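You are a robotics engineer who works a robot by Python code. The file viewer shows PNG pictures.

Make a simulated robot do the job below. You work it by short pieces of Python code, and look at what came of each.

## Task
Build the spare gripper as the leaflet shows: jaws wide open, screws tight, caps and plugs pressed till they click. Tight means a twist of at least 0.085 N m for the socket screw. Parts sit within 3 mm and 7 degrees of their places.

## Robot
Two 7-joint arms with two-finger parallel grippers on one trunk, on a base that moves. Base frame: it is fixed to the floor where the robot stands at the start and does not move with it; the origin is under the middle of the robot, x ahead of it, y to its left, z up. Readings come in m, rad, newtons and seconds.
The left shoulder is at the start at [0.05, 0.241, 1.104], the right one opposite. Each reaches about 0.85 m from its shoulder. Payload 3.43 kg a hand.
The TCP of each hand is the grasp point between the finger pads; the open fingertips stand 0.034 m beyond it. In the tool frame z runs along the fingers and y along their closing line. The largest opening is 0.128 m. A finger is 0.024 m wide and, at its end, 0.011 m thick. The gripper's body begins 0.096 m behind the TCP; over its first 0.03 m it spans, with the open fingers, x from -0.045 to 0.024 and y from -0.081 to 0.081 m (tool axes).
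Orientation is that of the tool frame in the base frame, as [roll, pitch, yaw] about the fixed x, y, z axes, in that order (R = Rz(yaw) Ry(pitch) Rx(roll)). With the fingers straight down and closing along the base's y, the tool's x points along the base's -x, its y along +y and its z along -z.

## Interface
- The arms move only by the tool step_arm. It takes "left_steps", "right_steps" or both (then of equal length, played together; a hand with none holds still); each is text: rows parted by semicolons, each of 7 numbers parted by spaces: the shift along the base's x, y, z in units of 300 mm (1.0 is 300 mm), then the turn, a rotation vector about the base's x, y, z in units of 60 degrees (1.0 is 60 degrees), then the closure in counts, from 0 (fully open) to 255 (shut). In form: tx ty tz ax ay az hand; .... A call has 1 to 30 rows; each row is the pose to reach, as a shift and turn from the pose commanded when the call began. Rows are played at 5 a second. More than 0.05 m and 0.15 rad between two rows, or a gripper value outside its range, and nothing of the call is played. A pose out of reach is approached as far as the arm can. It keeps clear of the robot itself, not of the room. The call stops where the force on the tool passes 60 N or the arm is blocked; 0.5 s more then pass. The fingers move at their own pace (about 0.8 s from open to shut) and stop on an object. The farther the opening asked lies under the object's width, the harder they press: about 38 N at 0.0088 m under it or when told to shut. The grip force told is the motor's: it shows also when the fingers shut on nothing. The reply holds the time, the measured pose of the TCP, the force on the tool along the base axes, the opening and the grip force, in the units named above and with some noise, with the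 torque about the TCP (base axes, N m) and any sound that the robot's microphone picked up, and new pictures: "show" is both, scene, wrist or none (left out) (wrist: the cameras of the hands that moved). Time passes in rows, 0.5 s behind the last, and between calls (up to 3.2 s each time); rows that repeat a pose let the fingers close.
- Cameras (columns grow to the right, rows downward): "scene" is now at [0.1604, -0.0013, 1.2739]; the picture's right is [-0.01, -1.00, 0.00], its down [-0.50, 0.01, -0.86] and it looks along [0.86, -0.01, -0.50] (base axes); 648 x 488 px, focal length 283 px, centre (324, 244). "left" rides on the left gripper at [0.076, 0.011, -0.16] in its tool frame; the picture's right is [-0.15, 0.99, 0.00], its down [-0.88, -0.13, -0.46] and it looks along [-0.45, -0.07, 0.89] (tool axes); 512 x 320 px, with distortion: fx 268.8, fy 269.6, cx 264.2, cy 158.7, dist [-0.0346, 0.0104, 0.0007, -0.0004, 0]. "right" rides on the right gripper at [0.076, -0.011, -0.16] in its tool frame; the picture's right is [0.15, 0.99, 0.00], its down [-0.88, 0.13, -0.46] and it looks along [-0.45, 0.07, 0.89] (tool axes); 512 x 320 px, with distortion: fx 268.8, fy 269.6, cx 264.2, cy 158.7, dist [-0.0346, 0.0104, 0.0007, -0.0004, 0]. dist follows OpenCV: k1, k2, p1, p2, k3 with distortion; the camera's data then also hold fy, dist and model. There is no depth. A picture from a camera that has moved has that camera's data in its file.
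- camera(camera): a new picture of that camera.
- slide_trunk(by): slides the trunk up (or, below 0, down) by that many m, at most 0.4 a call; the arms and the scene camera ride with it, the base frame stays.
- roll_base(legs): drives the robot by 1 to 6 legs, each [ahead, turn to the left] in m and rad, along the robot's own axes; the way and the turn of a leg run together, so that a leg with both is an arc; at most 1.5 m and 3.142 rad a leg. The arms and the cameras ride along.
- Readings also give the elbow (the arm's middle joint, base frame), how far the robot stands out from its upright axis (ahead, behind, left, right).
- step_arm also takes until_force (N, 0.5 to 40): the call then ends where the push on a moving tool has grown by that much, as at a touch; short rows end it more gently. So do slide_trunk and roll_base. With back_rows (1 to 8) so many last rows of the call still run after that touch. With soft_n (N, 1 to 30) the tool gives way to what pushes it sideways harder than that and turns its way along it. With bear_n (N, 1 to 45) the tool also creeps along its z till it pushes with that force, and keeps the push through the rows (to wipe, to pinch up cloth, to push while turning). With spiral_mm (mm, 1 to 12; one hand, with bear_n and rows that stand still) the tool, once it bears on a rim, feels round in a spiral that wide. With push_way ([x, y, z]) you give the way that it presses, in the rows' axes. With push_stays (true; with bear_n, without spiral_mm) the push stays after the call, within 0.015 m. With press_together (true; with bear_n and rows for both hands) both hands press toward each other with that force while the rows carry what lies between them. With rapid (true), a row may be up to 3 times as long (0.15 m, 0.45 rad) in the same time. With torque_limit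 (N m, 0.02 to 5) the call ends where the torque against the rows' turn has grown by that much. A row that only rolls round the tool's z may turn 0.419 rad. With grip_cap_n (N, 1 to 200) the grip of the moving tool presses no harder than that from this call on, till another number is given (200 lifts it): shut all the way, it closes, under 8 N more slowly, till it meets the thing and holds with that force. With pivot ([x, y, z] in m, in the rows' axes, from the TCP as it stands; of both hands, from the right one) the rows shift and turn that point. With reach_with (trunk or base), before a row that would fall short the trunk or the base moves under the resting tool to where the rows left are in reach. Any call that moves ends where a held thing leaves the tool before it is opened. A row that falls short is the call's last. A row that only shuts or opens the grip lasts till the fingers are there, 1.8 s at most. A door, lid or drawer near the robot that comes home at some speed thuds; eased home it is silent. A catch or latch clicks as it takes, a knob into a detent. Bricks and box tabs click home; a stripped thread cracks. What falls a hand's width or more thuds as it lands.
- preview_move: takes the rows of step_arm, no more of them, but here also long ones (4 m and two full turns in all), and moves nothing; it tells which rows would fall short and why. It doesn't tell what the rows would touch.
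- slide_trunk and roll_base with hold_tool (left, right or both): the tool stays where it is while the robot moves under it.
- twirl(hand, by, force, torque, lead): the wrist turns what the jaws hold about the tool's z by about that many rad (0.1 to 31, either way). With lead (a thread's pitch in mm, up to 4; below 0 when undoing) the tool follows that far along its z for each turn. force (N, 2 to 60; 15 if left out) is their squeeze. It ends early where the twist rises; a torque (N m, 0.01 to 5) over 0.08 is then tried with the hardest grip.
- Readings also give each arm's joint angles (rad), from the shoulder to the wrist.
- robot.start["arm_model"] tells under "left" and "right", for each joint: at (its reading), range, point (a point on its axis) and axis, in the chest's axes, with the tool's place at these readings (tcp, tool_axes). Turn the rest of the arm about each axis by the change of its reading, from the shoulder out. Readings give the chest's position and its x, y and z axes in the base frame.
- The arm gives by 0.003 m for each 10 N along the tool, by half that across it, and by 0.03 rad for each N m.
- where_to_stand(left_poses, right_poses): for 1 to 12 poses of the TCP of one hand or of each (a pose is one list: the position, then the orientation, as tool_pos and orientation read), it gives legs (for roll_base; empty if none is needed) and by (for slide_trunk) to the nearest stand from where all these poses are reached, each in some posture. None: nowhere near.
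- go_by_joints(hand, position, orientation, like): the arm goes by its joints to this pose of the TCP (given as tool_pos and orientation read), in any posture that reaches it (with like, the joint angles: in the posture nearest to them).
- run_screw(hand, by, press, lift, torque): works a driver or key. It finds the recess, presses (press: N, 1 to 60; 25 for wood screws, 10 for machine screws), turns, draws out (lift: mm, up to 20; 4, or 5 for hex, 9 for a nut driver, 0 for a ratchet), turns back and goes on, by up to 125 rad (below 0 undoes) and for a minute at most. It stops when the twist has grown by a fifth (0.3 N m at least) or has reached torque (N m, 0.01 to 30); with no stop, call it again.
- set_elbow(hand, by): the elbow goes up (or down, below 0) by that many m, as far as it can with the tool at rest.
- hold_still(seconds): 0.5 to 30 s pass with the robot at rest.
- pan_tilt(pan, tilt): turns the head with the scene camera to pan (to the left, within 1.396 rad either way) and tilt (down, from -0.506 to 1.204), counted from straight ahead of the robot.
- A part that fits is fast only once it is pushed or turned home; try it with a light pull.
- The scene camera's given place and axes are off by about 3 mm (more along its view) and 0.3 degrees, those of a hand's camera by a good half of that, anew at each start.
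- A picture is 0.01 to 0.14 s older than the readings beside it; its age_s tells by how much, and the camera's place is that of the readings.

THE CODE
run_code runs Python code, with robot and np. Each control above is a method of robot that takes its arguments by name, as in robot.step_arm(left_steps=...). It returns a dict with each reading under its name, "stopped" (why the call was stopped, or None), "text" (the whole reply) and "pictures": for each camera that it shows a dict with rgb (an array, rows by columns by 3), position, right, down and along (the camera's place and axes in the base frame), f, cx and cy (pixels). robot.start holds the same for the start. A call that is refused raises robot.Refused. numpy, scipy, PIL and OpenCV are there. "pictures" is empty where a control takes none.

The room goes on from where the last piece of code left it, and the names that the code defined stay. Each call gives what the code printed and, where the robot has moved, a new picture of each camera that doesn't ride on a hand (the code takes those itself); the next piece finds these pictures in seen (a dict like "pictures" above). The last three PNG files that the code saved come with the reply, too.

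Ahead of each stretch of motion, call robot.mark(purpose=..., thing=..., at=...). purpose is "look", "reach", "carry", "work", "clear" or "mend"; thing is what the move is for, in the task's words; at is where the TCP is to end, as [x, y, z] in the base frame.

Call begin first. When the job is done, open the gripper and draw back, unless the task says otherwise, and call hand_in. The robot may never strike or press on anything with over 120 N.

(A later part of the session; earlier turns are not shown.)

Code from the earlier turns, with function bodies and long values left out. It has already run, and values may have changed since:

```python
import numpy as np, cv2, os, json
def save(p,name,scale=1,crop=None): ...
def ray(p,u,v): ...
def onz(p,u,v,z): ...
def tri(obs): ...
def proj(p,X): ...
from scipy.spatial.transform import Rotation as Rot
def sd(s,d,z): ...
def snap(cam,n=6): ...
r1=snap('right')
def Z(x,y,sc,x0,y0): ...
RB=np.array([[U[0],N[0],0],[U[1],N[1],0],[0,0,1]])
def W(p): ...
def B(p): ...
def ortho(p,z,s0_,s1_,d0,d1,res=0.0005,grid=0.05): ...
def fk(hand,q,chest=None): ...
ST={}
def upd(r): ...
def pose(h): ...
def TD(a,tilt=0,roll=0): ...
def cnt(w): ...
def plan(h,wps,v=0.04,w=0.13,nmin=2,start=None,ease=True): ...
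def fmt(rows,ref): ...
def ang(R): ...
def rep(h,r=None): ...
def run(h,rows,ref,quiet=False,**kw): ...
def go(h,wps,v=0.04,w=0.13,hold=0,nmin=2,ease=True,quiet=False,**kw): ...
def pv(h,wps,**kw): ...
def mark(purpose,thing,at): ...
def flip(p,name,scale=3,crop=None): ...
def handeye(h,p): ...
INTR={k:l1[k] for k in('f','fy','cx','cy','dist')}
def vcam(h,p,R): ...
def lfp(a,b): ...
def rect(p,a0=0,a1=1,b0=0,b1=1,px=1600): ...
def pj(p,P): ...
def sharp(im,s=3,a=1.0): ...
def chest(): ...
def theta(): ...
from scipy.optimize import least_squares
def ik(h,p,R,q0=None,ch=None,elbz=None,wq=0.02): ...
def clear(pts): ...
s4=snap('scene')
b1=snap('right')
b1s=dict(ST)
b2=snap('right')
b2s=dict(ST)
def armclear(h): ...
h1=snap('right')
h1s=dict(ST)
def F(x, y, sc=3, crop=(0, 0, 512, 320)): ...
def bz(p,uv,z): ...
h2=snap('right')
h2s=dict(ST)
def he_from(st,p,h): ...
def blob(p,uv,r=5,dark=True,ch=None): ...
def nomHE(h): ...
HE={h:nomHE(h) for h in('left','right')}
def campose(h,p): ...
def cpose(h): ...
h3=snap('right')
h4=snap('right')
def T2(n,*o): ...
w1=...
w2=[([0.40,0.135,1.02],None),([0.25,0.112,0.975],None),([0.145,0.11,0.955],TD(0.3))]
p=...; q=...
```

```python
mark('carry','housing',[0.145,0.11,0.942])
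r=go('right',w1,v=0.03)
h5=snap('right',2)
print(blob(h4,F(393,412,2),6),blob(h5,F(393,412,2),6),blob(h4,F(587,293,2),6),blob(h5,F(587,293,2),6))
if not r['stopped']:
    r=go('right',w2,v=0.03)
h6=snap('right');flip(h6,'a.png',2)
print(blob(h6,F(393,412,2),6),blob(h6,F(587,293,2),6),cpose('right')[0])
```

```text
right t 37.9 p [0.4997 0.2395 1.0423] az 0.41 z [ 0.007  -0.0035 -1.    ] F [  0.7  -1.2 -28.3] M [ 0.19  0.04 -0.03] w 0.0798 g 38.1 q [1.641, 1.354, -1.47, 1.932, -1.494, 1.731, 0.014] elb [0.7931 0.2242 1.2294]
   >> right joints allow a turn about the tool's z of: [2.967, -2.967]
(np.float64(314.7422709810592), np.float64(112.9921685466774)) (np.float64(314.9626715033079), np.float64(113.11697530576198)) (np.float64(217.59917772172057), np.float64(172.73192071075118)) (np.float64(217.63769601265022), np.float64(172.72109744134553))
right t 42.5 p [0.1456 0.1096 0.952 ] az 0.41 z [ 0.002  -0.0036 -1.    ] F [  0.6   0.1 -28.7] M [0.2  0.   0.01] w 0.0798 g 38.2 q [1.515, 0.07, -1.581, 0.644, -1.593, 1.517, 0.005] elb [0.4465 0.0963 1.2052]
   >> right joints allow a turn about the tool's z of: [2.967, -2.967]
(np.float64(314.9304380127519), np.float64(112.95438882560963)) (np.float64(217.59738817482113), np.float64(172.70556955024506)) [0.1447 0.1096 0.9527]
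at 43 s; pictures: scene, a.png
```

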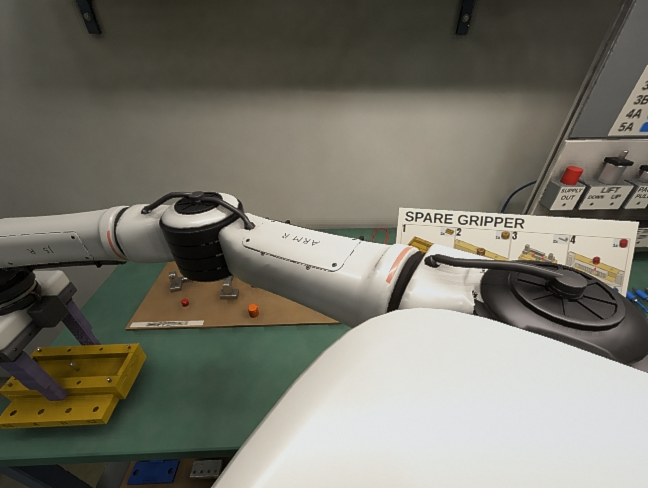

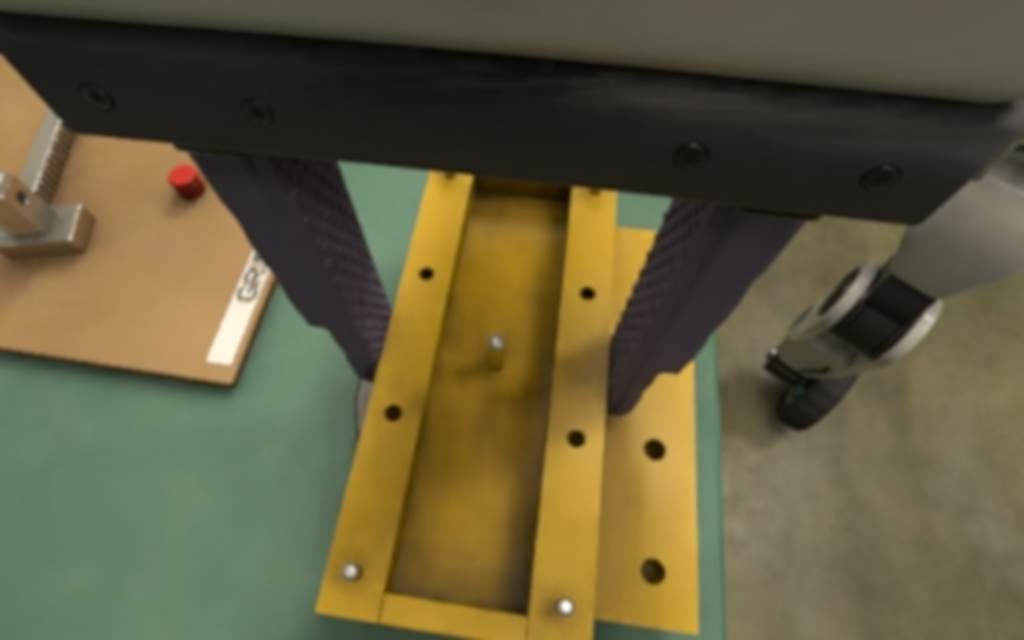

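```python
p,R=pose('right')
r=go('right',[(p+[0,0,-0.018],TD(0.3))],v=0.004,until_force=24)
h7=snap('right');print(cpose('right')[0]);h7s=dict(ST)
c,Rc=chest()
for n,uv,z in [('wheel tip',(795,428),0.07),('wheel l',(778,405),0.07),('wheel r',(857,385),0.07),('knee',(767,362),0.2),('knee',(767,362),0.3)]:
    X=bz(h6,F(*uv,2),z);print(n,X,Rc.T@(X-c))
flip(h7,'a.png',5,(0,60,170,260))
```

```text
right t 44.0 p [0.1454 0.1099 0.9425] az 0.01 z [-0.      0.0016 -1.    ] F [ -2.5   0.  -13.9] M [ 0.68 -0.41  0.01] w 0.0798 g 38.2 q [1.497, 0.061, -1.587, 0.623, -1.599, 1.499, 0.0] elb [0.4438 0.0899 1.2011]
   >> right joints allow a turn about the tool's z of: [2.967, -2.967]
[0.145  0.1095 0.9418]
wheel tip [ 0.4535 -0.4509  0.07  ] [ 0.0673  0.2133 -1.1546]
wheel l [ 0.4973 -0.4206  0.07  ] [ 0.0464  0.1643 -1.1547]
wheel r [ 0.5666 -0.5894  0.07  ] [-0.1021  0.2702 -1.155 ]
knee [ 0.5255 -0.3422  0.2   ] [ 0.064   0.0829 -1.0246]
knee [ 0.4755 -0.294   0.3   ] [ 0.1319  0.0688 -0.9245]
at 44 s; pictures: scene, a.png
```

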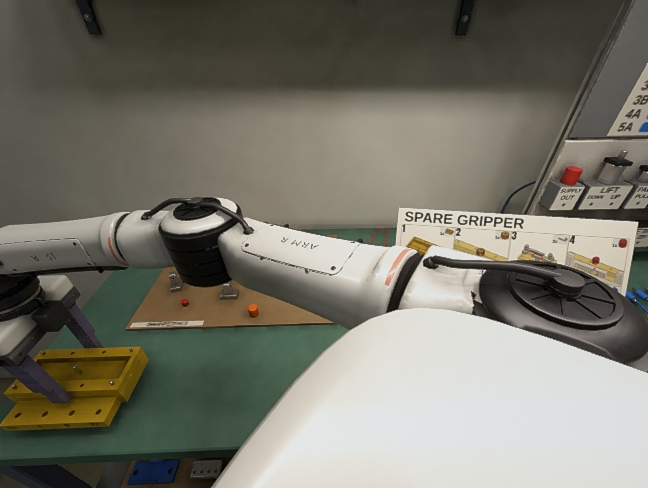

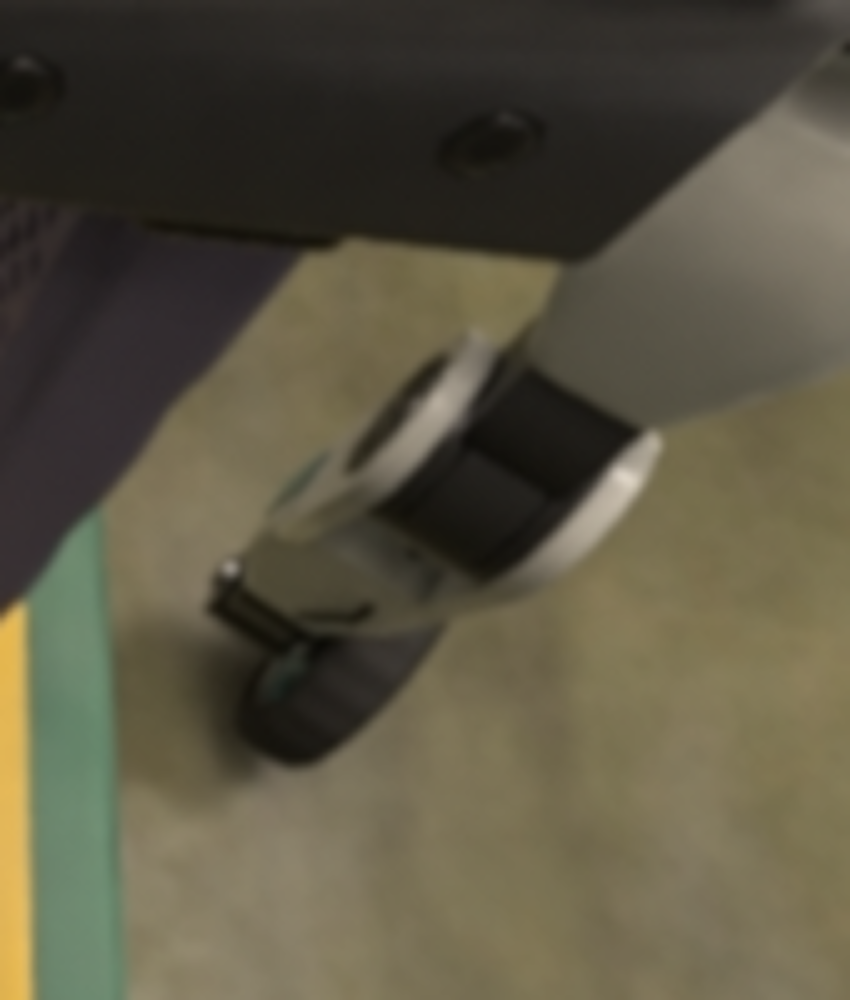

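```python
p,R=pose('right')
rows=[(p+[0,0,-0.001],R,255),(p+[0,0,-0.002],R,255),(p+[0,0,-0.002],R,cnt(0.10))]
r=run('right',rows,(p,R))
mark('clear','housing',[0.20,0.12,1.02])
r=go('right',[([0.146,0.11,0.985],None),([0.175,0.115,1.015],TD(10,-5))])
h8=snap('right');h8s=dict(ST);flip(h8,'a.png',3)
```

```text
right t 46.0 p [0.1457 0.1089 0.9344] az 0.12 z [-0.01    0.0066 -0.9999] F [-0.2 -0.1  1.8] M [-0.17 -0.05 -0.03] w 0.1005 g 0.7 q [1.484, 0.065, -1.592, 0.63, -1.607, 1.475, 0.005] elb [0.4458 0.0928 1.1983]
   >> right joints allow a turn about the tool's z of: [2.967, -2.967]
right t 47.3 p [0.1747 0.1167 1.0156] az 10.02 z [-0.0872 -0.0118 -0.9961] F [ 0.6  0.2 -0.1] M [ 0.01 -0.   -0.02] w 0.0999 g 0.1 q [1.602, 0.311, -1.534, 1.04, -1.571, 1.536, -0.007] elb [0.496 0.149 1.234]
   >> right joints allow a turn about the tool's z of: [2.967, -2.967]
at 47 s; pictures: scene, a.png
```

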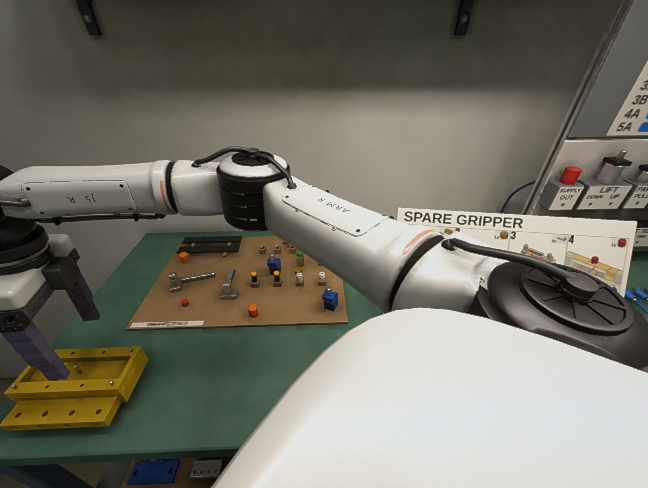

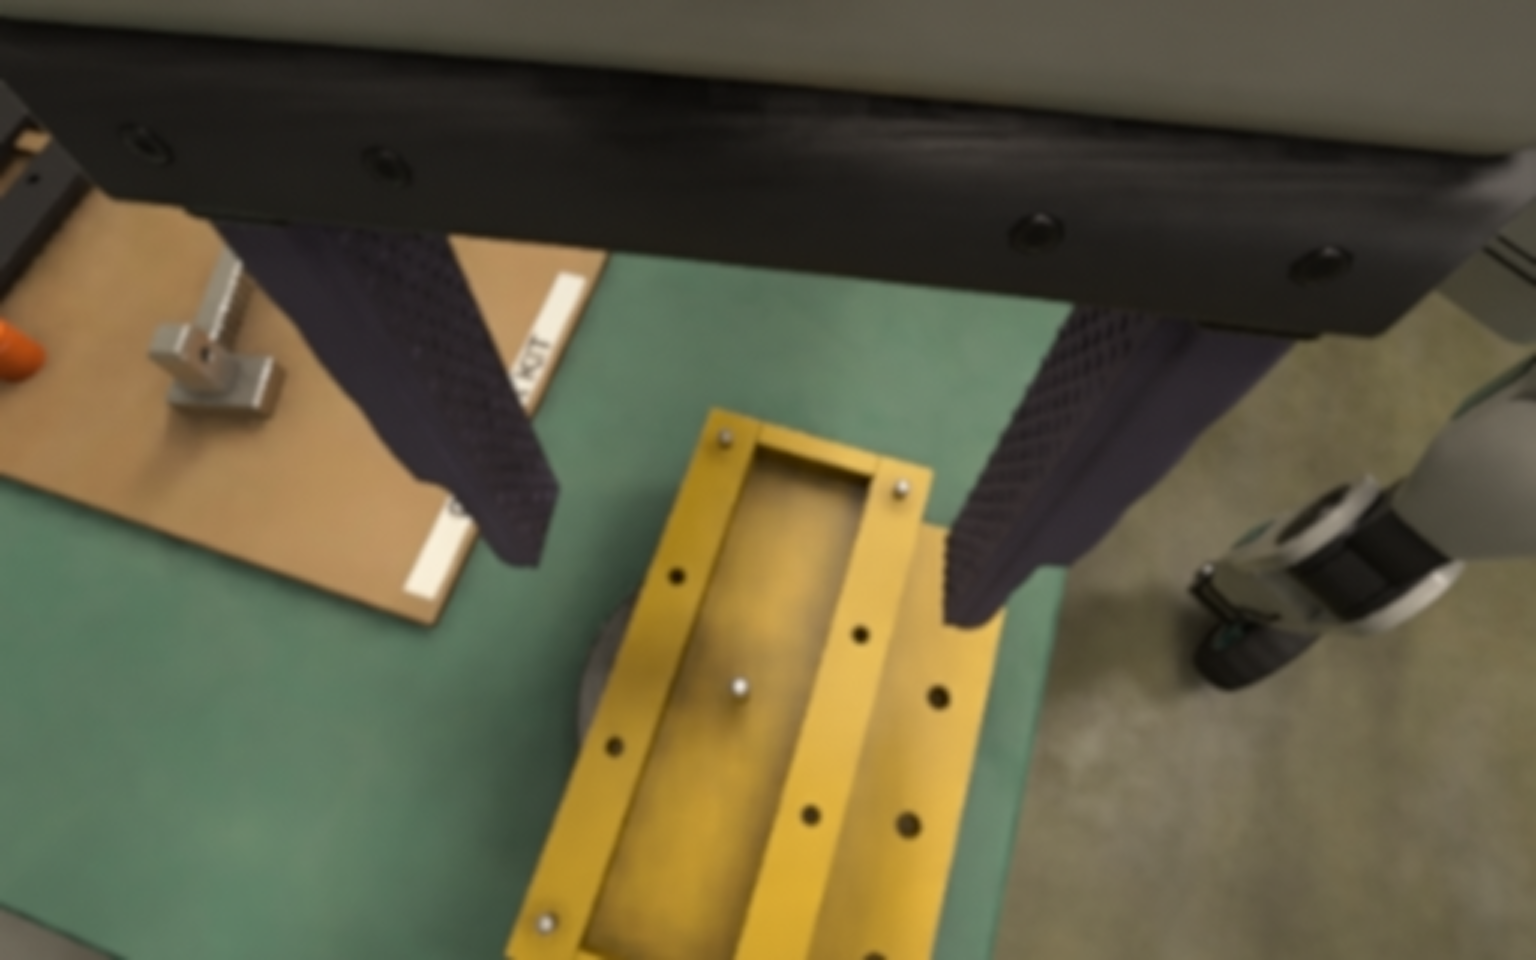

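```python
mark('reach','pinion',[0.518,0.415,0.905])
r=upd(robot.roll_base(legs=[[0,np.radians(86.5-theta())],[0.20,0]],hold_tool='right'))
print(r['stopped'],chest()[0],theta(),ST['stands out']);rep('right',r)
r=upd(robot.slide_trunk(by=-0.08,hold_tool='right'))
print(r['stopped'],chest()[0],theta(),ST['stands out']);rep('right',r)
h9=snap('right');h9s=dict(ST);flip(h9,'a.png',3)
```

```text
None [ 0.4263 -0.2948  1.2197] 86.78011154295473 [0.434, 0.28, 0.501, 0.608]
right t 56.0 p [0.1785 0.1169 1.0149] az 10.21 z [-0.0827 -0.0143 -0.9965] F [ 0.6 -0.   0.8] M [ 0.01 -0.02 -0.01] w 0.0999 g 0.0 q [1.627, 1.829, -1.491, 2.398, -1.51, 1.592, 0.335] elb [0.4651 0.2496 1.2182]
None [ 0.4259 -0.2933  1.1402] 86.78011154295473 [0.435, 0.28, 0.501, 0.613]
right t 57.7 p [0.1781 0.1168 1.0153] az 10.22 z [-0.0823 -0.0164 -0.9965] F [0.8 0.  1.1] M [-0.01  0.01 -0.01] w 0.0999 g 0.0 q [1.785, 1.744, -1.314, 2.323, -1.299, 1.855, 0.386] elb [0.4438 0.2561 1.1377]
at 58 s; pictures: scene, a.png
```

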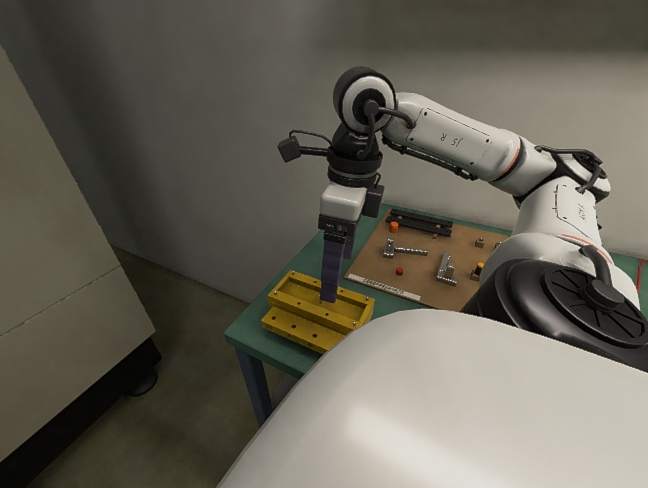

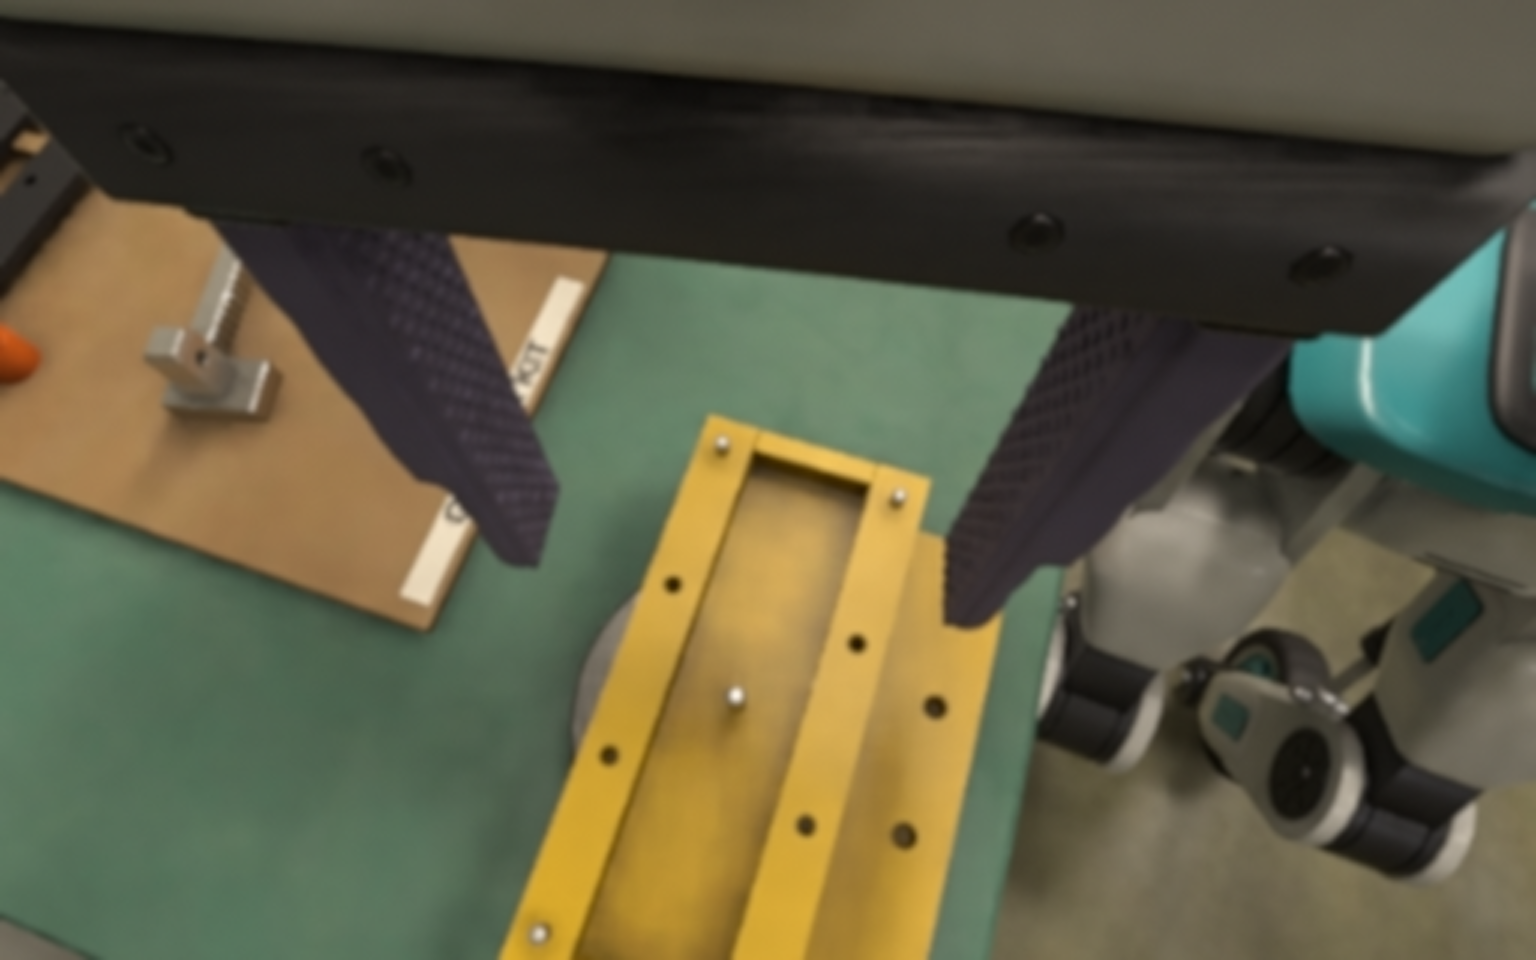

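```python
PICS={'r1':(r1,None),'b1':(b1,b1s),'b2':(b2,b2s),'h1':(h1,h1s),'h2':(h2,h2s),'h3':(h3,None),'h7':(h7,h7s),'h8':(h8,h8s),'h9':(h9,h9s)}
def shot(name,h='right',n=8,show=True,sc=3):
    p=snap(h,n);PICS[name]=(p,dict(ST));globals()[name]=p
    if show: flip(p,name+'.png',sc)
    c=campose(h,p);print(name,'cam-derived',c[0],'az %.2f'%np.degrees(np.arctan2(-c[1][0,1],c[1][1,1])),c[1][:,2])
    return p
go('right',[([0.28,0.345,0.975],TD(75))])
shot('p1')
go('right',[([0.40,0.385,1.0],TD(85),cnt(0.07)),([0.515,0.405,0.99],TD(90),cnt(0.04))])
shot('p2')
```

```text
right t 60.9 p [0.2798 0.3442 0.9737] az 75.19 z [-0.0002 -0.0031 -1.    ] F [ 1.  -0.2  0.3] M [-0.01 -0.02  0.01] w 0.0999 g 0.2 q [1.45, 2.115, -1.302, 1.772, -1.473, 1.721, -1.695] elb [0.5472 0.2173 1.1638]
   >> right joints allow a turn about the tool's z of: [4.712, -1.222]
p1 cam-derived [0.2801 0.3454 0.9739] az 75.04 [ 0.0003 -0.0022 -1.    ]
right t 63.0 p [0.5143 0.4058 0.9914] az 89.92 z [-0.0066  0.003  -1.    ] F [ 0.5 -0.6 -0.6] M [ 0.03 -0.    0.01] w 0.0401 g 0.0 q [1.445, 2.508, -1.323, 1.459, -1.485, 1.749, -2.655] elb [0.6372 0.1341 1.1725]
   >> right joints allow a turn about the tool's z of: [5.76, -0.349]
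p2 cam-derived [0.5147 0.4059 0.9915] az 89.94 [-0.0035  0.0021 -1.    ]
at 63 s; pictures: scene, p1.png, p2.png
```

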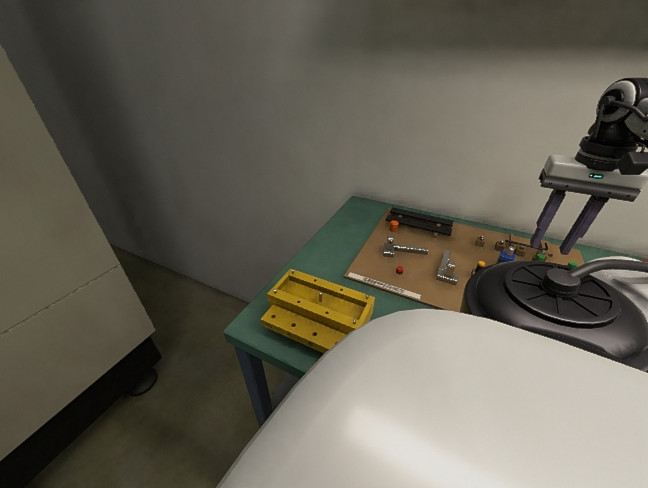

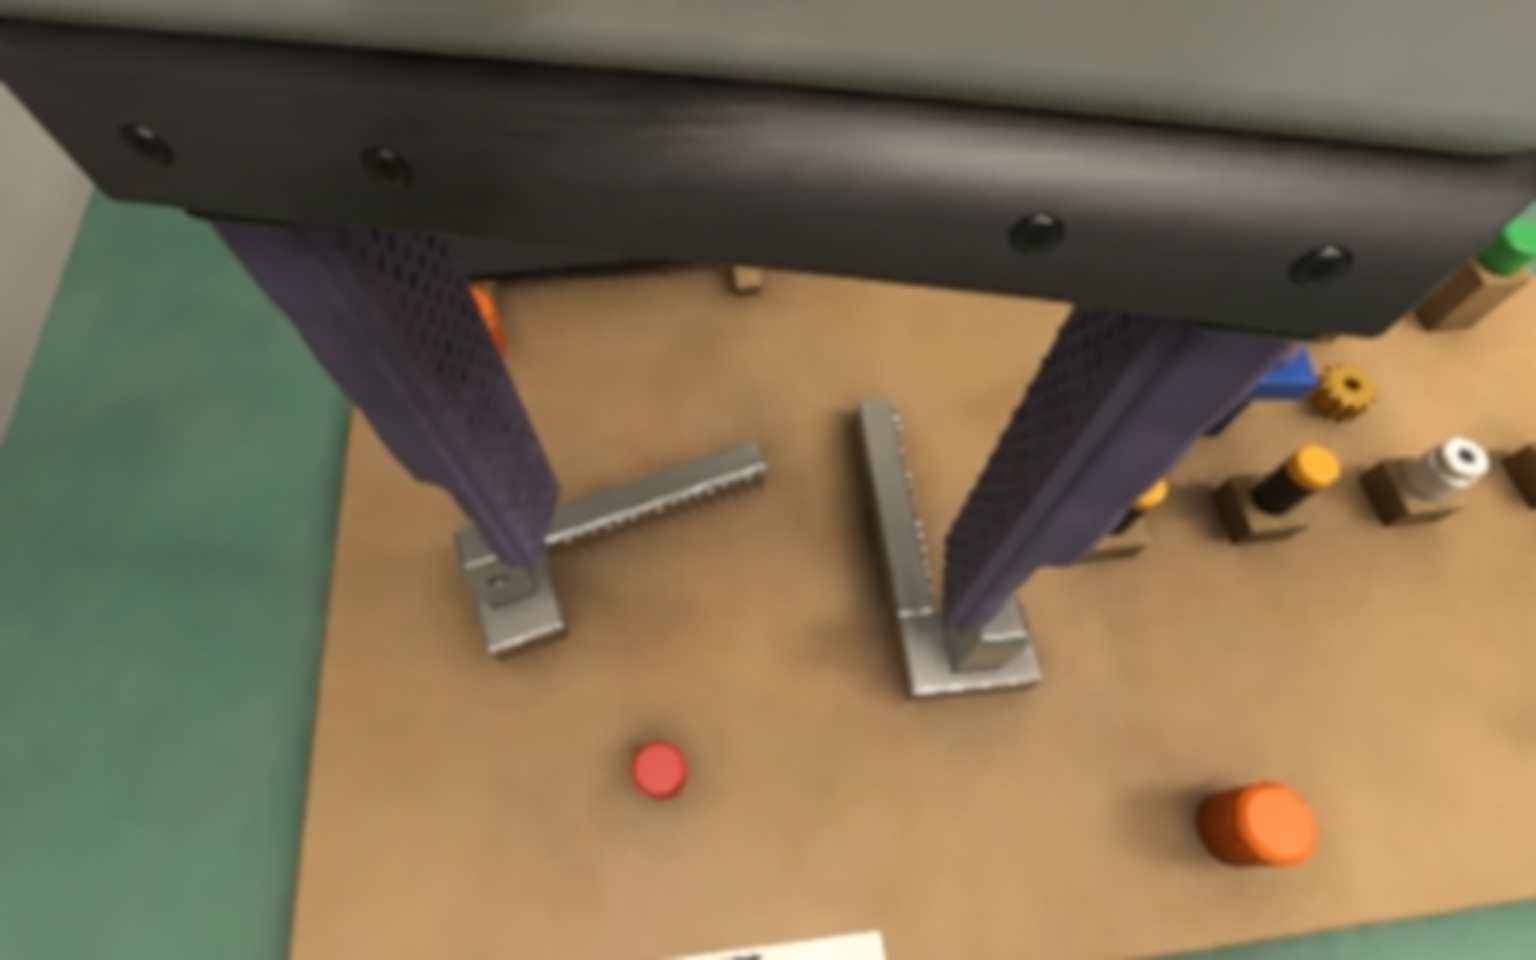

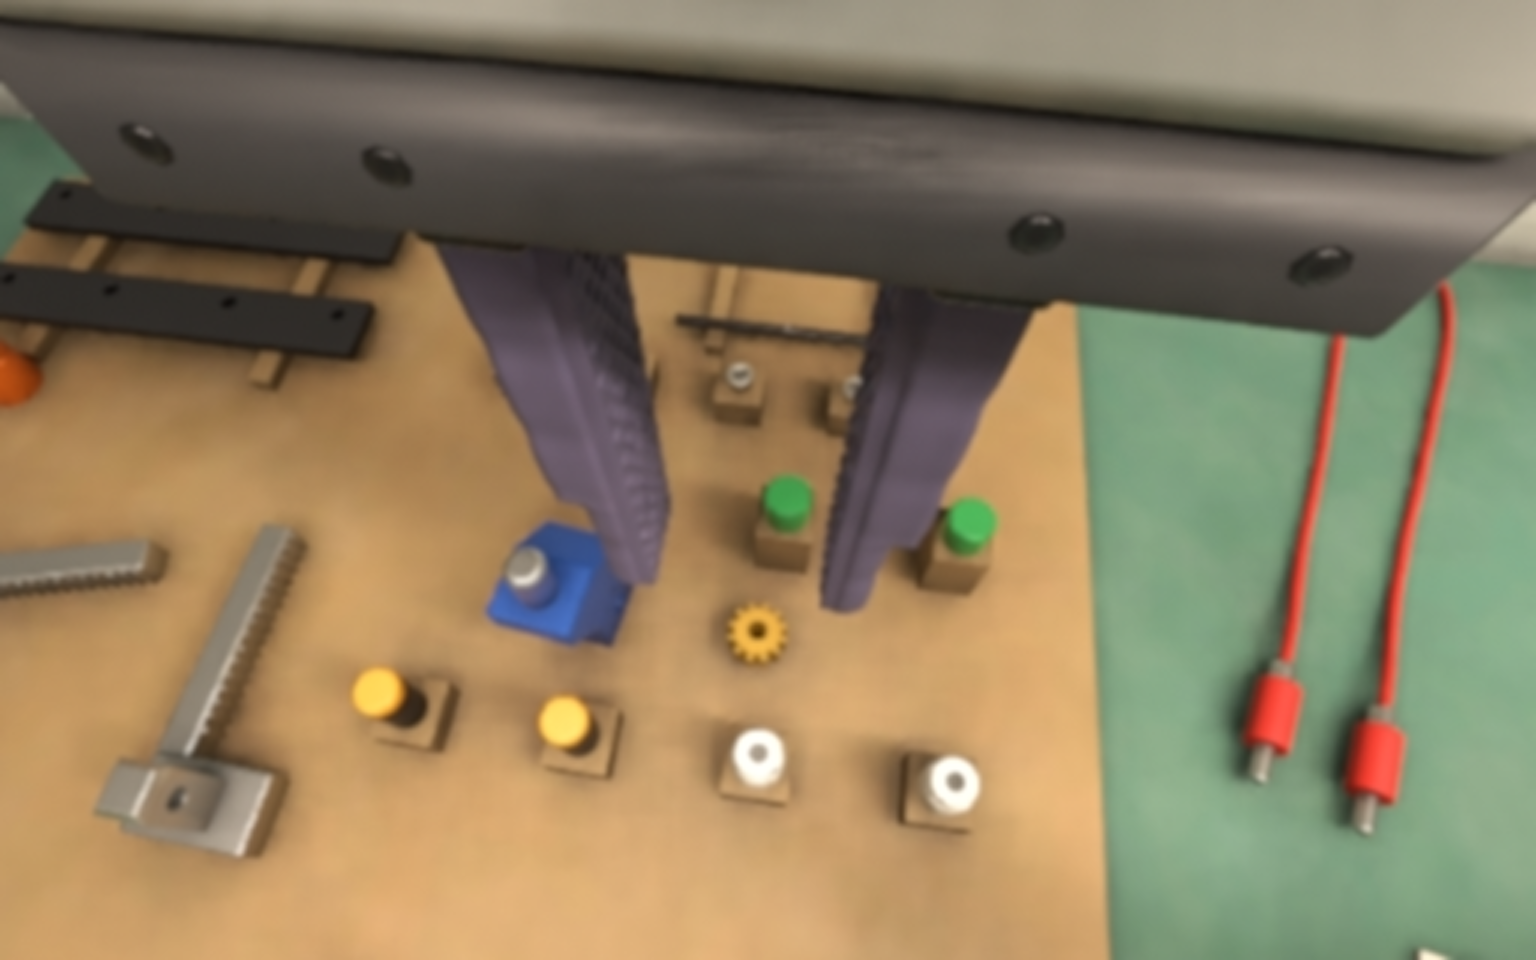

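```python
OBS={}
def ob(feat,pic,xy,r=None,dark=True,ch=None,sc=3,sig=None):
    p=PICS[pic][0];uv=F(*xy,sc)
    if r: uv=blob(p,uv,r,dark,ch)
    OBS.setdefault(feat,{})[pic]=(np.array(uv,float),sig or (0.2 if r else 0.5))
for pic,xy in [('b1',(1130,920)),('b2',(698,841)),('p1',(1353,384)),('p2',(758,631))]: ob('pinion',pic,xy,4)
for pic,xy in [('b2',(738,950)),('p1',(1466,455)),('p2',(758,752))]: ob('w1',pic,xy,3.5 if pic!='b2' else None)
for pic,xy in [('b2',(909,912)),('p2',(956,781))]: ob('w2',pic,xy,3.5)
for f,l in {'cf4':[('b1',(768,527)),('b2',(223,567))],'cf3':[('b1',(688,505)),('b2',(108,582))],'cn4':[('b1',(745,591)),('b2',(202,663)),('p2',(337,315))],'cn3':[('b1',(658,567)),('b2',(74,681)),('p2',(229,302))],'cn2':[('b1',(564,541)),('p2',(111,290))],'cf1':[('b1',(526,464)),('p2',(66,194))]}.items():
    for pic,xy in l: ob(f,pic,xy,3,sig=0.3)
for f,l in {'scr1':[('b1',(899,645)),('b2',(400,650))],'scr2':[('b1',(989,670)),('b2',(509,634))],'scr3':[('b1',(1085,696)),('b2',(615,618)),('p2',(740,375))],'scr4':[('b1',(1182,721)),('b2',(716,601))],
  'g1':[('b1',(1166,803)),('b2',(694,712)),('p2',(788,498))],'g2':[('b1',(1325,850)),('b2',(847,686)),('p2',(972,520))],'o1':[('b1',(844,912)),('p2',(378,691))],'o2':[('p1',(1316,466)),('p2',(564,721))],
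  'fpin1':[('b1',(1009,824)),('b2',(488,843)),('p2',(526,564))],'bfl':[('h8',(433,625)),('h9',(429,630))],'keytip':[('b2',(544,581)),('p2',(678,321))]}.items():
    for pic,xy in l: ob(f,pic,xy)
ob('bfl','h7',(233,384),sc=2,sig=1)
ob('red','h7',(183,177),sc=2,sig=0.7);ob('red','p1',(660,769))
for n,a,b in [('A_bl',(705,619),(613,673)),('A_br',(728,500),(653,491)),('A_fl',(878,642),(839,707)),('A_fr',(881,520),(857,518)),('A_l1',(956,778),(935,869)),('A_l2',(953,670),(940,715)),('A_l4',(945,503),(949,467))]:
    ob(n,'h1',a,5);ob(n,'h2',b,6)
for n,a,b,c in [('H_bl',(614,746),(609,755),(393,412)),('H_br',(677,576),(673,584),(426,273)),('H_fl',(811,815),(806,825),(576,438)),('H_fr',(861,634),(857,643),(587,293)),('H_l2',(908,825),(904,836),(654,449)),('H_l3',(939,697),(935,707),None)]:
    ob(n,'h8',a,5.5);ob(n,'h9',b,5.5)
    if c: ob(n,'h7',c,7,sc=2)
def pjc(c):
    x=c[...,0]/c[...,2];y=c[...,1]/c[...,2];k1,k2,p1_,p2_,k3=INTR['dist'];r2=x*x+y*y;f=1+k1*r2+k2*r2*r2
    x,y=x*f+2*p1_*x*y+p2_*(r2+2*x*x),y*f+p1_*(r2+2*y*y)+2*p2_*x*y
    return np.stack([INTR['cx']+INTR['f']*x,INTR['cy']+INTR['fy']*y],-1)
def toolpose(pic,src):
    p,st=PICS[pic]
    if src=='cam' or st is None: return campose('right',p)
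    return B(st['right_tool_pos']),RB.T@Rot.from_euler('xyz',st['right_orientation']).as_matrix()
def BA(src='cam',sp=0.0004,sr=0.001,extra=None,verbose=True):
    feats=[f for f in OBS if len(OBS[f])>=2];pics=sorted({p for f in feats for p in OBS[f]})
    X0=np.array([B(tri([(PICS[p][0],*OBS[f][p][0]) for p in OBS[f]])[0]) for f in feats])
    TP=[toolpose(p,src) for p in pics];P0=np.array([t[0] for t in TP]);R0=np.array([t[1] for t in TP])
    fi=np.array([i for i,f in enumerate(feats) for p in OBS[f]]);pi=np.array([pics.index(p) for f in feats for p in OBS[f]])
    uv=np.array([OBS[f][p][0] for f in feats for p in OBS[f]]);sg=np.array([OBS[f][p][1] for f in feats for p in OBS[f]])
    t0,Rc0=HE['right'];n=len(pics)
    def unpack(x):
        t=t0+x[:3];Rc=Rc0@Rot.from_rotvec(x[3:6]).as_matrix();d=x[6:6+6*n].reshape(n,6);X=X0+x[6+6*n:].reshape(-1,3)
        return t,Rc,P0+d[:,:3],Rot.from_rotvec(d[:,3:]).as_matrix()@R0,X,d
    def f(x):
        t,Rc,P,R,X,d=unpack(x);loc=np.einsum('nji,nj->ni',R[pi],X[fi]-P[pi]);e=(pjc((loc-t)@Rc)-uv)/sg[:,None]
        out=[e.ravel(),x[:3]/0.002,x[3:6]/0.003,(d[:,:3]/sp).ravel(),(d[:,3:]/sr).ravel()]
        if extra: out.append(extra(dict(zip(feats,X)),t,Rc))
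        return np.concatenate(out)
    s=least_squares(f,np.zeros(6+6*n+3*len(feats)),x_scale=1e-3,loss='soft_l1',f_scale=2)
    t,Rc,P,R,X,d=unpack(s.x);cov=np.linalg.inv(s.jac.T@s.jac)
    e=s.fun[:2*len(uv)].reshape(-1,2)*sg[:,None]
    if verbose:
        print(src,'cost',round(s.cost,1),'he dt mm',s.x[:3]*1e3,'+-',np.sqrt(np.diag(cov))[:3]*1e3,'drot deg',np.degrees(s.x[3:6]),'+-',np.degrees(np.sqrt(np.diag(cov))[3:6]),'rms px',e.std().round(3))
    return dict(t=t,Rc=Rc,X=dict(zip(feats,X)),P=dict(zip(pics,P)),R=dict(zip(pics,R)),d=dict(zip(pics,d)),e={(feats[a],pics[b]):x for a,b,x in zip(fi,pi,e)})
for src in('cam','tool'):
    for sp,sr in((0.0001,0.0003),(0.0005,0.001)):
        S=BA(src,sp,sr)
S=BA('cam',0.0003,0.001)
for k,v in S['X'].items(): print(k,v)
for k,v in S['d'].items(): print(k,v*1e3)
```

```text
cam cost 62.4 he dt mm [ 0.2045 -0.0366  0.4075] +- [0.6841 0.6016 0.6461] drot deg [0.0034 0.1066 0.1138] +- [0.1027 0.0791 0.0412] rms px 0.327
cam cost 22.5 he dt mm [ 0.6759 -0.8092  0.6272] +- [0.9778 1.2169 1.3406] drot deg [0.0136 0.1952 0.0698] +- [0.1346 0.1248 0.0972] rms px 0.276
tool cost 47.3 he dt mm [ 3.1757 -1.508   2.3348] +- [0.7759 0.602  0.6509] drot deg [-0.3142  0.2863  0.0928] +- [0.1224 0.0731 0.0421] rms px 0.307
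tool cost 22.6 he dt mm [ 1.2256 -0.4258  1.5601] +- [0.9981 1.218  1.3967] drot deg [-0.0432  0.12    0.0707] +- [0.1378 0.1194 0.0977] rms px 0.258
cam cost 28.2 he dt mm [ 0.6993 -0.7658  0.6828] +- [0.8431 0.9728 1.0818] drot deg [-0.0018  0.1867  0.0872] +- [0.1242 0.1094 0.0773] rms px 0.281
pinion [0.5183 0.4096 0.8831]
w1 [0.5242 0.3669 0.9028]
w2 [0.5817 0.3665 0.9055]
cf4 [0.3221 0.5698 0.8855]
cf3 [0.2719 0.5703 0.8848]
cn4 [0.3239 0.519  0.8845]
cn3 [0.2743 0.5185 0.8849]
cn2 [0.2177 0.5191 0.8842]
cf1 [0.1654 0.5713 0.8841]
scr1 [0.4081 0.5057 0.8916]
scr2 [0.4527 0.5068 0.8901]
scr3 [0.4981 0.5065 0.8913]
scr4 [0.5431 0.5081 0.89  ]
g1 [0.5231 0.4466 0.9122]
g2 [0.5832 0.4472 0.9113]
o1 [0.4085 0.3665 0.9085]
o2 [0.4666 0.3664 0.9091]
fpin1 [0.4548 0.4    0.9442]
bfl [0.1399 0.2439 0.8511]
keytip [0.4676 0.5363 0.8835]
red [0.2494 0.3051 0.8703]
A_bl [0.8963 0.4891 0.9242]
A_br [0.9529 0.4894 0.9239]
A_fl [0.8963 0.4268 0.9247]
A_fr [0.9528 0.4269 0.9243]
A_l1 [0.8613 0.3945 0.9004]
A_l2 [0.9037 0.3945 0.9   ]
A_l4 [0.9875 0.3951 0.901 ]
H_bl [0.118  0.1409 0.924 ]
H_br [0.1744 0.1411 0.924 ]
H_fl [0.1183 0.0783 0.9241]
H_fr [0.1747 0.0786 0.9241]
H_l2 [0.1256 0.0457 0.8989]
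H_l3 [0.167  0.047  0.9047]
b1 [-0.0682  0.0224 -0.1796 -0.7784 -0.5918  0.9284]
b2 [ 0.3039  0.088   0.0801  0.3038 -0.3571 -0.711 ]
h1 [-0.0667 -0.2671 -0.0955 -0.2824  0.1248 -0.5165]
h2 [ 0.0667  0.2671  0.0955  0.1531 -0.0141  0.3071]
h7 [-0.202   0.0455  0.0924  0.1108  0.1539  0.2069]
h8 [ 0.9021 -0.3099 -0.2281 -0.3667 -0.7219 -0.0522]
h9 [-0.4017  0.2875  0.1311  0.2803  0.381  -0.0534]
p1 [ 0.0217 -0.14   -0.0444 -0.1225  0.0837 -0.248 ]
p2 [-0.2115 -0.0024  0.134   0.5351  1.2973 -0.0838]
at 63 s; pictures: none, as the robot has not moved
```

```python
def TP(n,**kw):
    o=[(PICS[k][0],*F(*v)) for k,v in kw.items()];return T2(n,*o)
TP('g1 foot fr',p2=(808,570),b2=(719,773),b1=(1153,876))
TP('g2 foot fr',p2=(973,591),b2=(862,748),b1=(1298,918))
TP('g2 foot fl',p2=(921,586),b2=(820,752),b1=(1254,902),p1=(1430,331))
TP('label br',p1=(880,933),h8=(563,272),h9=(561,277))
TP('o2 foot fr',p1=(1290,534),p2=(606,779))
TP('rackB tip',p1=(862,403),p2=(263,527),b1=(694,757))
TP('rackA tip',p1=(757,443),p2=(143,540),b1=(603,750))
T2('pin scene',(s4,*Z(596,539,2,0,0)),(p2,*F(758,631)))
im=np.hstack([cv2.resize(np.ascontiguousarray(p['rgb'][::-1,::-1][y-30:y+30,x-30:x+30]),None,fx=8,fy=8,interpolation=cv2.INTER_CUBIC) for p,x,y in[(p1,448,130),(p2,252,210),(b2,232,282)]])
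save(sharp(im,10,1.0),'a.png')
```

```text
g1 foot fr [0.533  0.4381 0.8736] [0.001  0.0012 0.0004]
g2 foot fr [0.594  0.4402 0.8697] [0.0011 0.0015 0.001 ]
g2 foot fl [0.5748 0.4389 0.8732] [0.0006 0.0002 0.0013 0.0008]
label br [0.3099 0.2535 0.8685] [0.0002 0.0008 0.0009]
o2 foot fr [0.4765 0.3571 0.8752] [0.0007 0.0007]
rackB tip [0.3329 0.4222 0.8833] [0.0013 0.0004 0.0014]
rackA tip [0.293  0.4098 0.8853] [0.0004 0.0003 0.0007]
pin scene [0.5186 0.4115 0.8795] [0.0004 0.0004]
at 63 s; pictures: a.png
```

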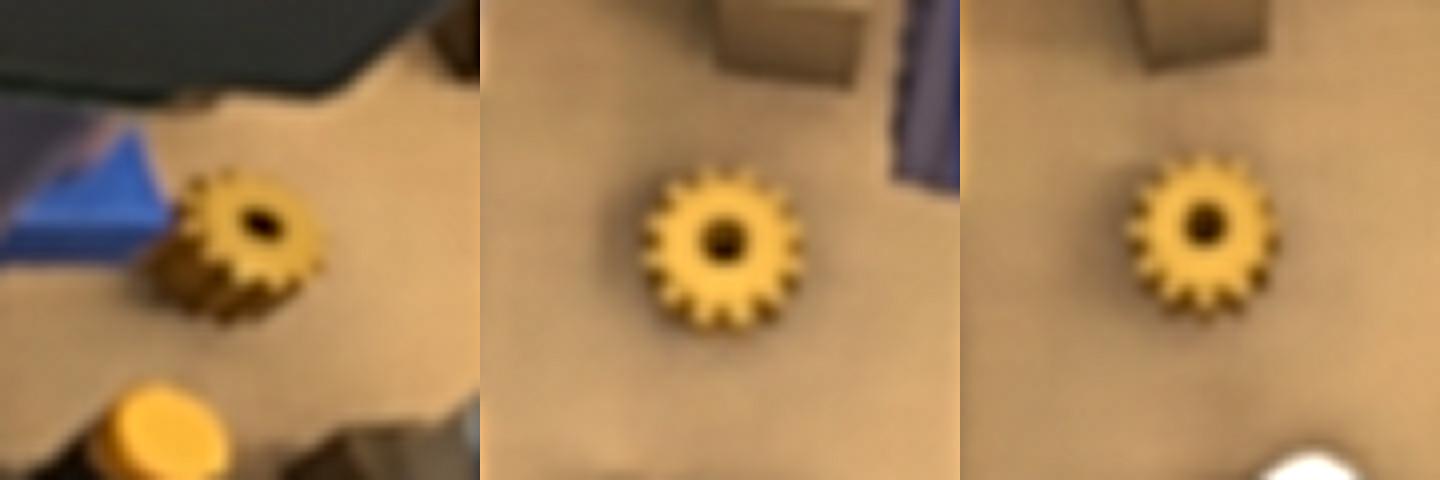

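```python
def cam_of(P,R,t=None,Rc=None):
    t=HEC[0] if t is None else t;Rc=HEC[1] if Rc is None else Rc;Rw=RB@R@Rc
    return dict(INTR,position=W(P+R@t),right=Rw[:,0],down=Rw[:,1],along=Rw[:,2])
HEC=(S['t'],S['Rc'])
def cal(name,S_=None):
    S_=S_ or S;p=PICS[name][0]
    if name in S_['P']: P,R=S_['P'][name],S_['R'][name]
    else: P,R=campose('right',p)
    return dict(cam_of(P,R),rgb=p['rgb'])
def samp(p,P):
    P=np.asarray(P,float);uv=pj(p,W(P.reshape(-1,3))).astype(np.float32);sh=P.shape[:-1]
    if len(sh)==1: sh=(1,sh[0])
    return cv2.remap(p['rgb'].astype(np.float32),uv[:,0].reshape(sh),uv[:,1].reshape(sh),cv2.INTER_CUBIC)
def loc_ortho(p,o,a,x0,x1,y0,y1,res=0.0001,tick=0.005):
    e1=np.array([np.cos(np.radians(a)),np.sin(np.radians(a)),0]);e2=np.array([-e1[1],e1[0],0])
    X,Y=np.meshgrid(np.arange(x0,x1,res),np.arange(y1,y0,-res))
    im=np.clip(samp(p,np.array(o)+X[...,None]*e1+Y[...,None]*e2),0,255).astype(np.uint8)
    im=np.ascontiguousarray(sharp(im,0.0012/res,0.8))
    if tick:
        for x in np.arange(np.ceil(x0/tick),x1/tick)*tick:
            i=int(round((x-x0)/res));cv2.line(im,(i,0),(i,8),(255,0,0));cv2.putText(im,'%d'%round(x*1e3),(i-8,20),0,0.4,(0,0,255),1)
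            for y in np.arange(np.ceil(y0/tick),y1/tick)*tick: cv2.circle(im,(i,int(round((y1-y)/res))),1,(0,255,255),-1)
        for y in np.arange(np.ceil(y0/tick),y1/tick)*tick:
            j=int(round((y1-y)/res));cv2.putText(im,'%d'%round(y*1e3),(2,j+4),0,0.4,(0,0,255),1)
    return im
def gearphase(p,c,r=0.009):
    th=np.linspace(0,2*np.pi,240,endpoint=False)
    g=np.mean([samp(p,np.array(c)+rr*np.c_[np.cos(th),np.sin(th),0*th])[0][:,0] for rr in(r-0.0005,r,r+0.0005)],0)
    A=[abs((g*np.exp(-1j*k*th)).mean()) for k in(10,11,12,13,14)];z=(g*np.exp(-12j*th)).mean()
    return np.degrees(-np.angle(z)/12)%30,np.round(A,1)
for n in('p2','b2','b1'): print(n,gearphase(cal(n),S['X']['pinion']))
ims=[loc_ortho(cal(n),[0.3329,0.4222,0.882],88.5,-0.12,0.01,-0.045,0.006) for n in('p1','p2')]
save(np.vstack(ims),'a.png')
ims=[loc_ortho(cal(n),[0.293,0.4098,0.882],12,-0.12,0.01,-0.045,0.006) for n in('p1','b1')]
save(np.vstack(ims),'b.png')
```

```text
p2 (np.float64(21.039572375751455), array([0.6, 1.3, 6.9, 1.5, 0.4]))
b2 (np.float64(20.792040875913827), array([0.7, 1.5, 5.6, 1.5, 0. ]))
b1 (np.float64(21.033586329467028), array([0.4, 0.8, 3.5, 1.8, 0.6]))
at 63 s; pictures: a.png, b.png
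```

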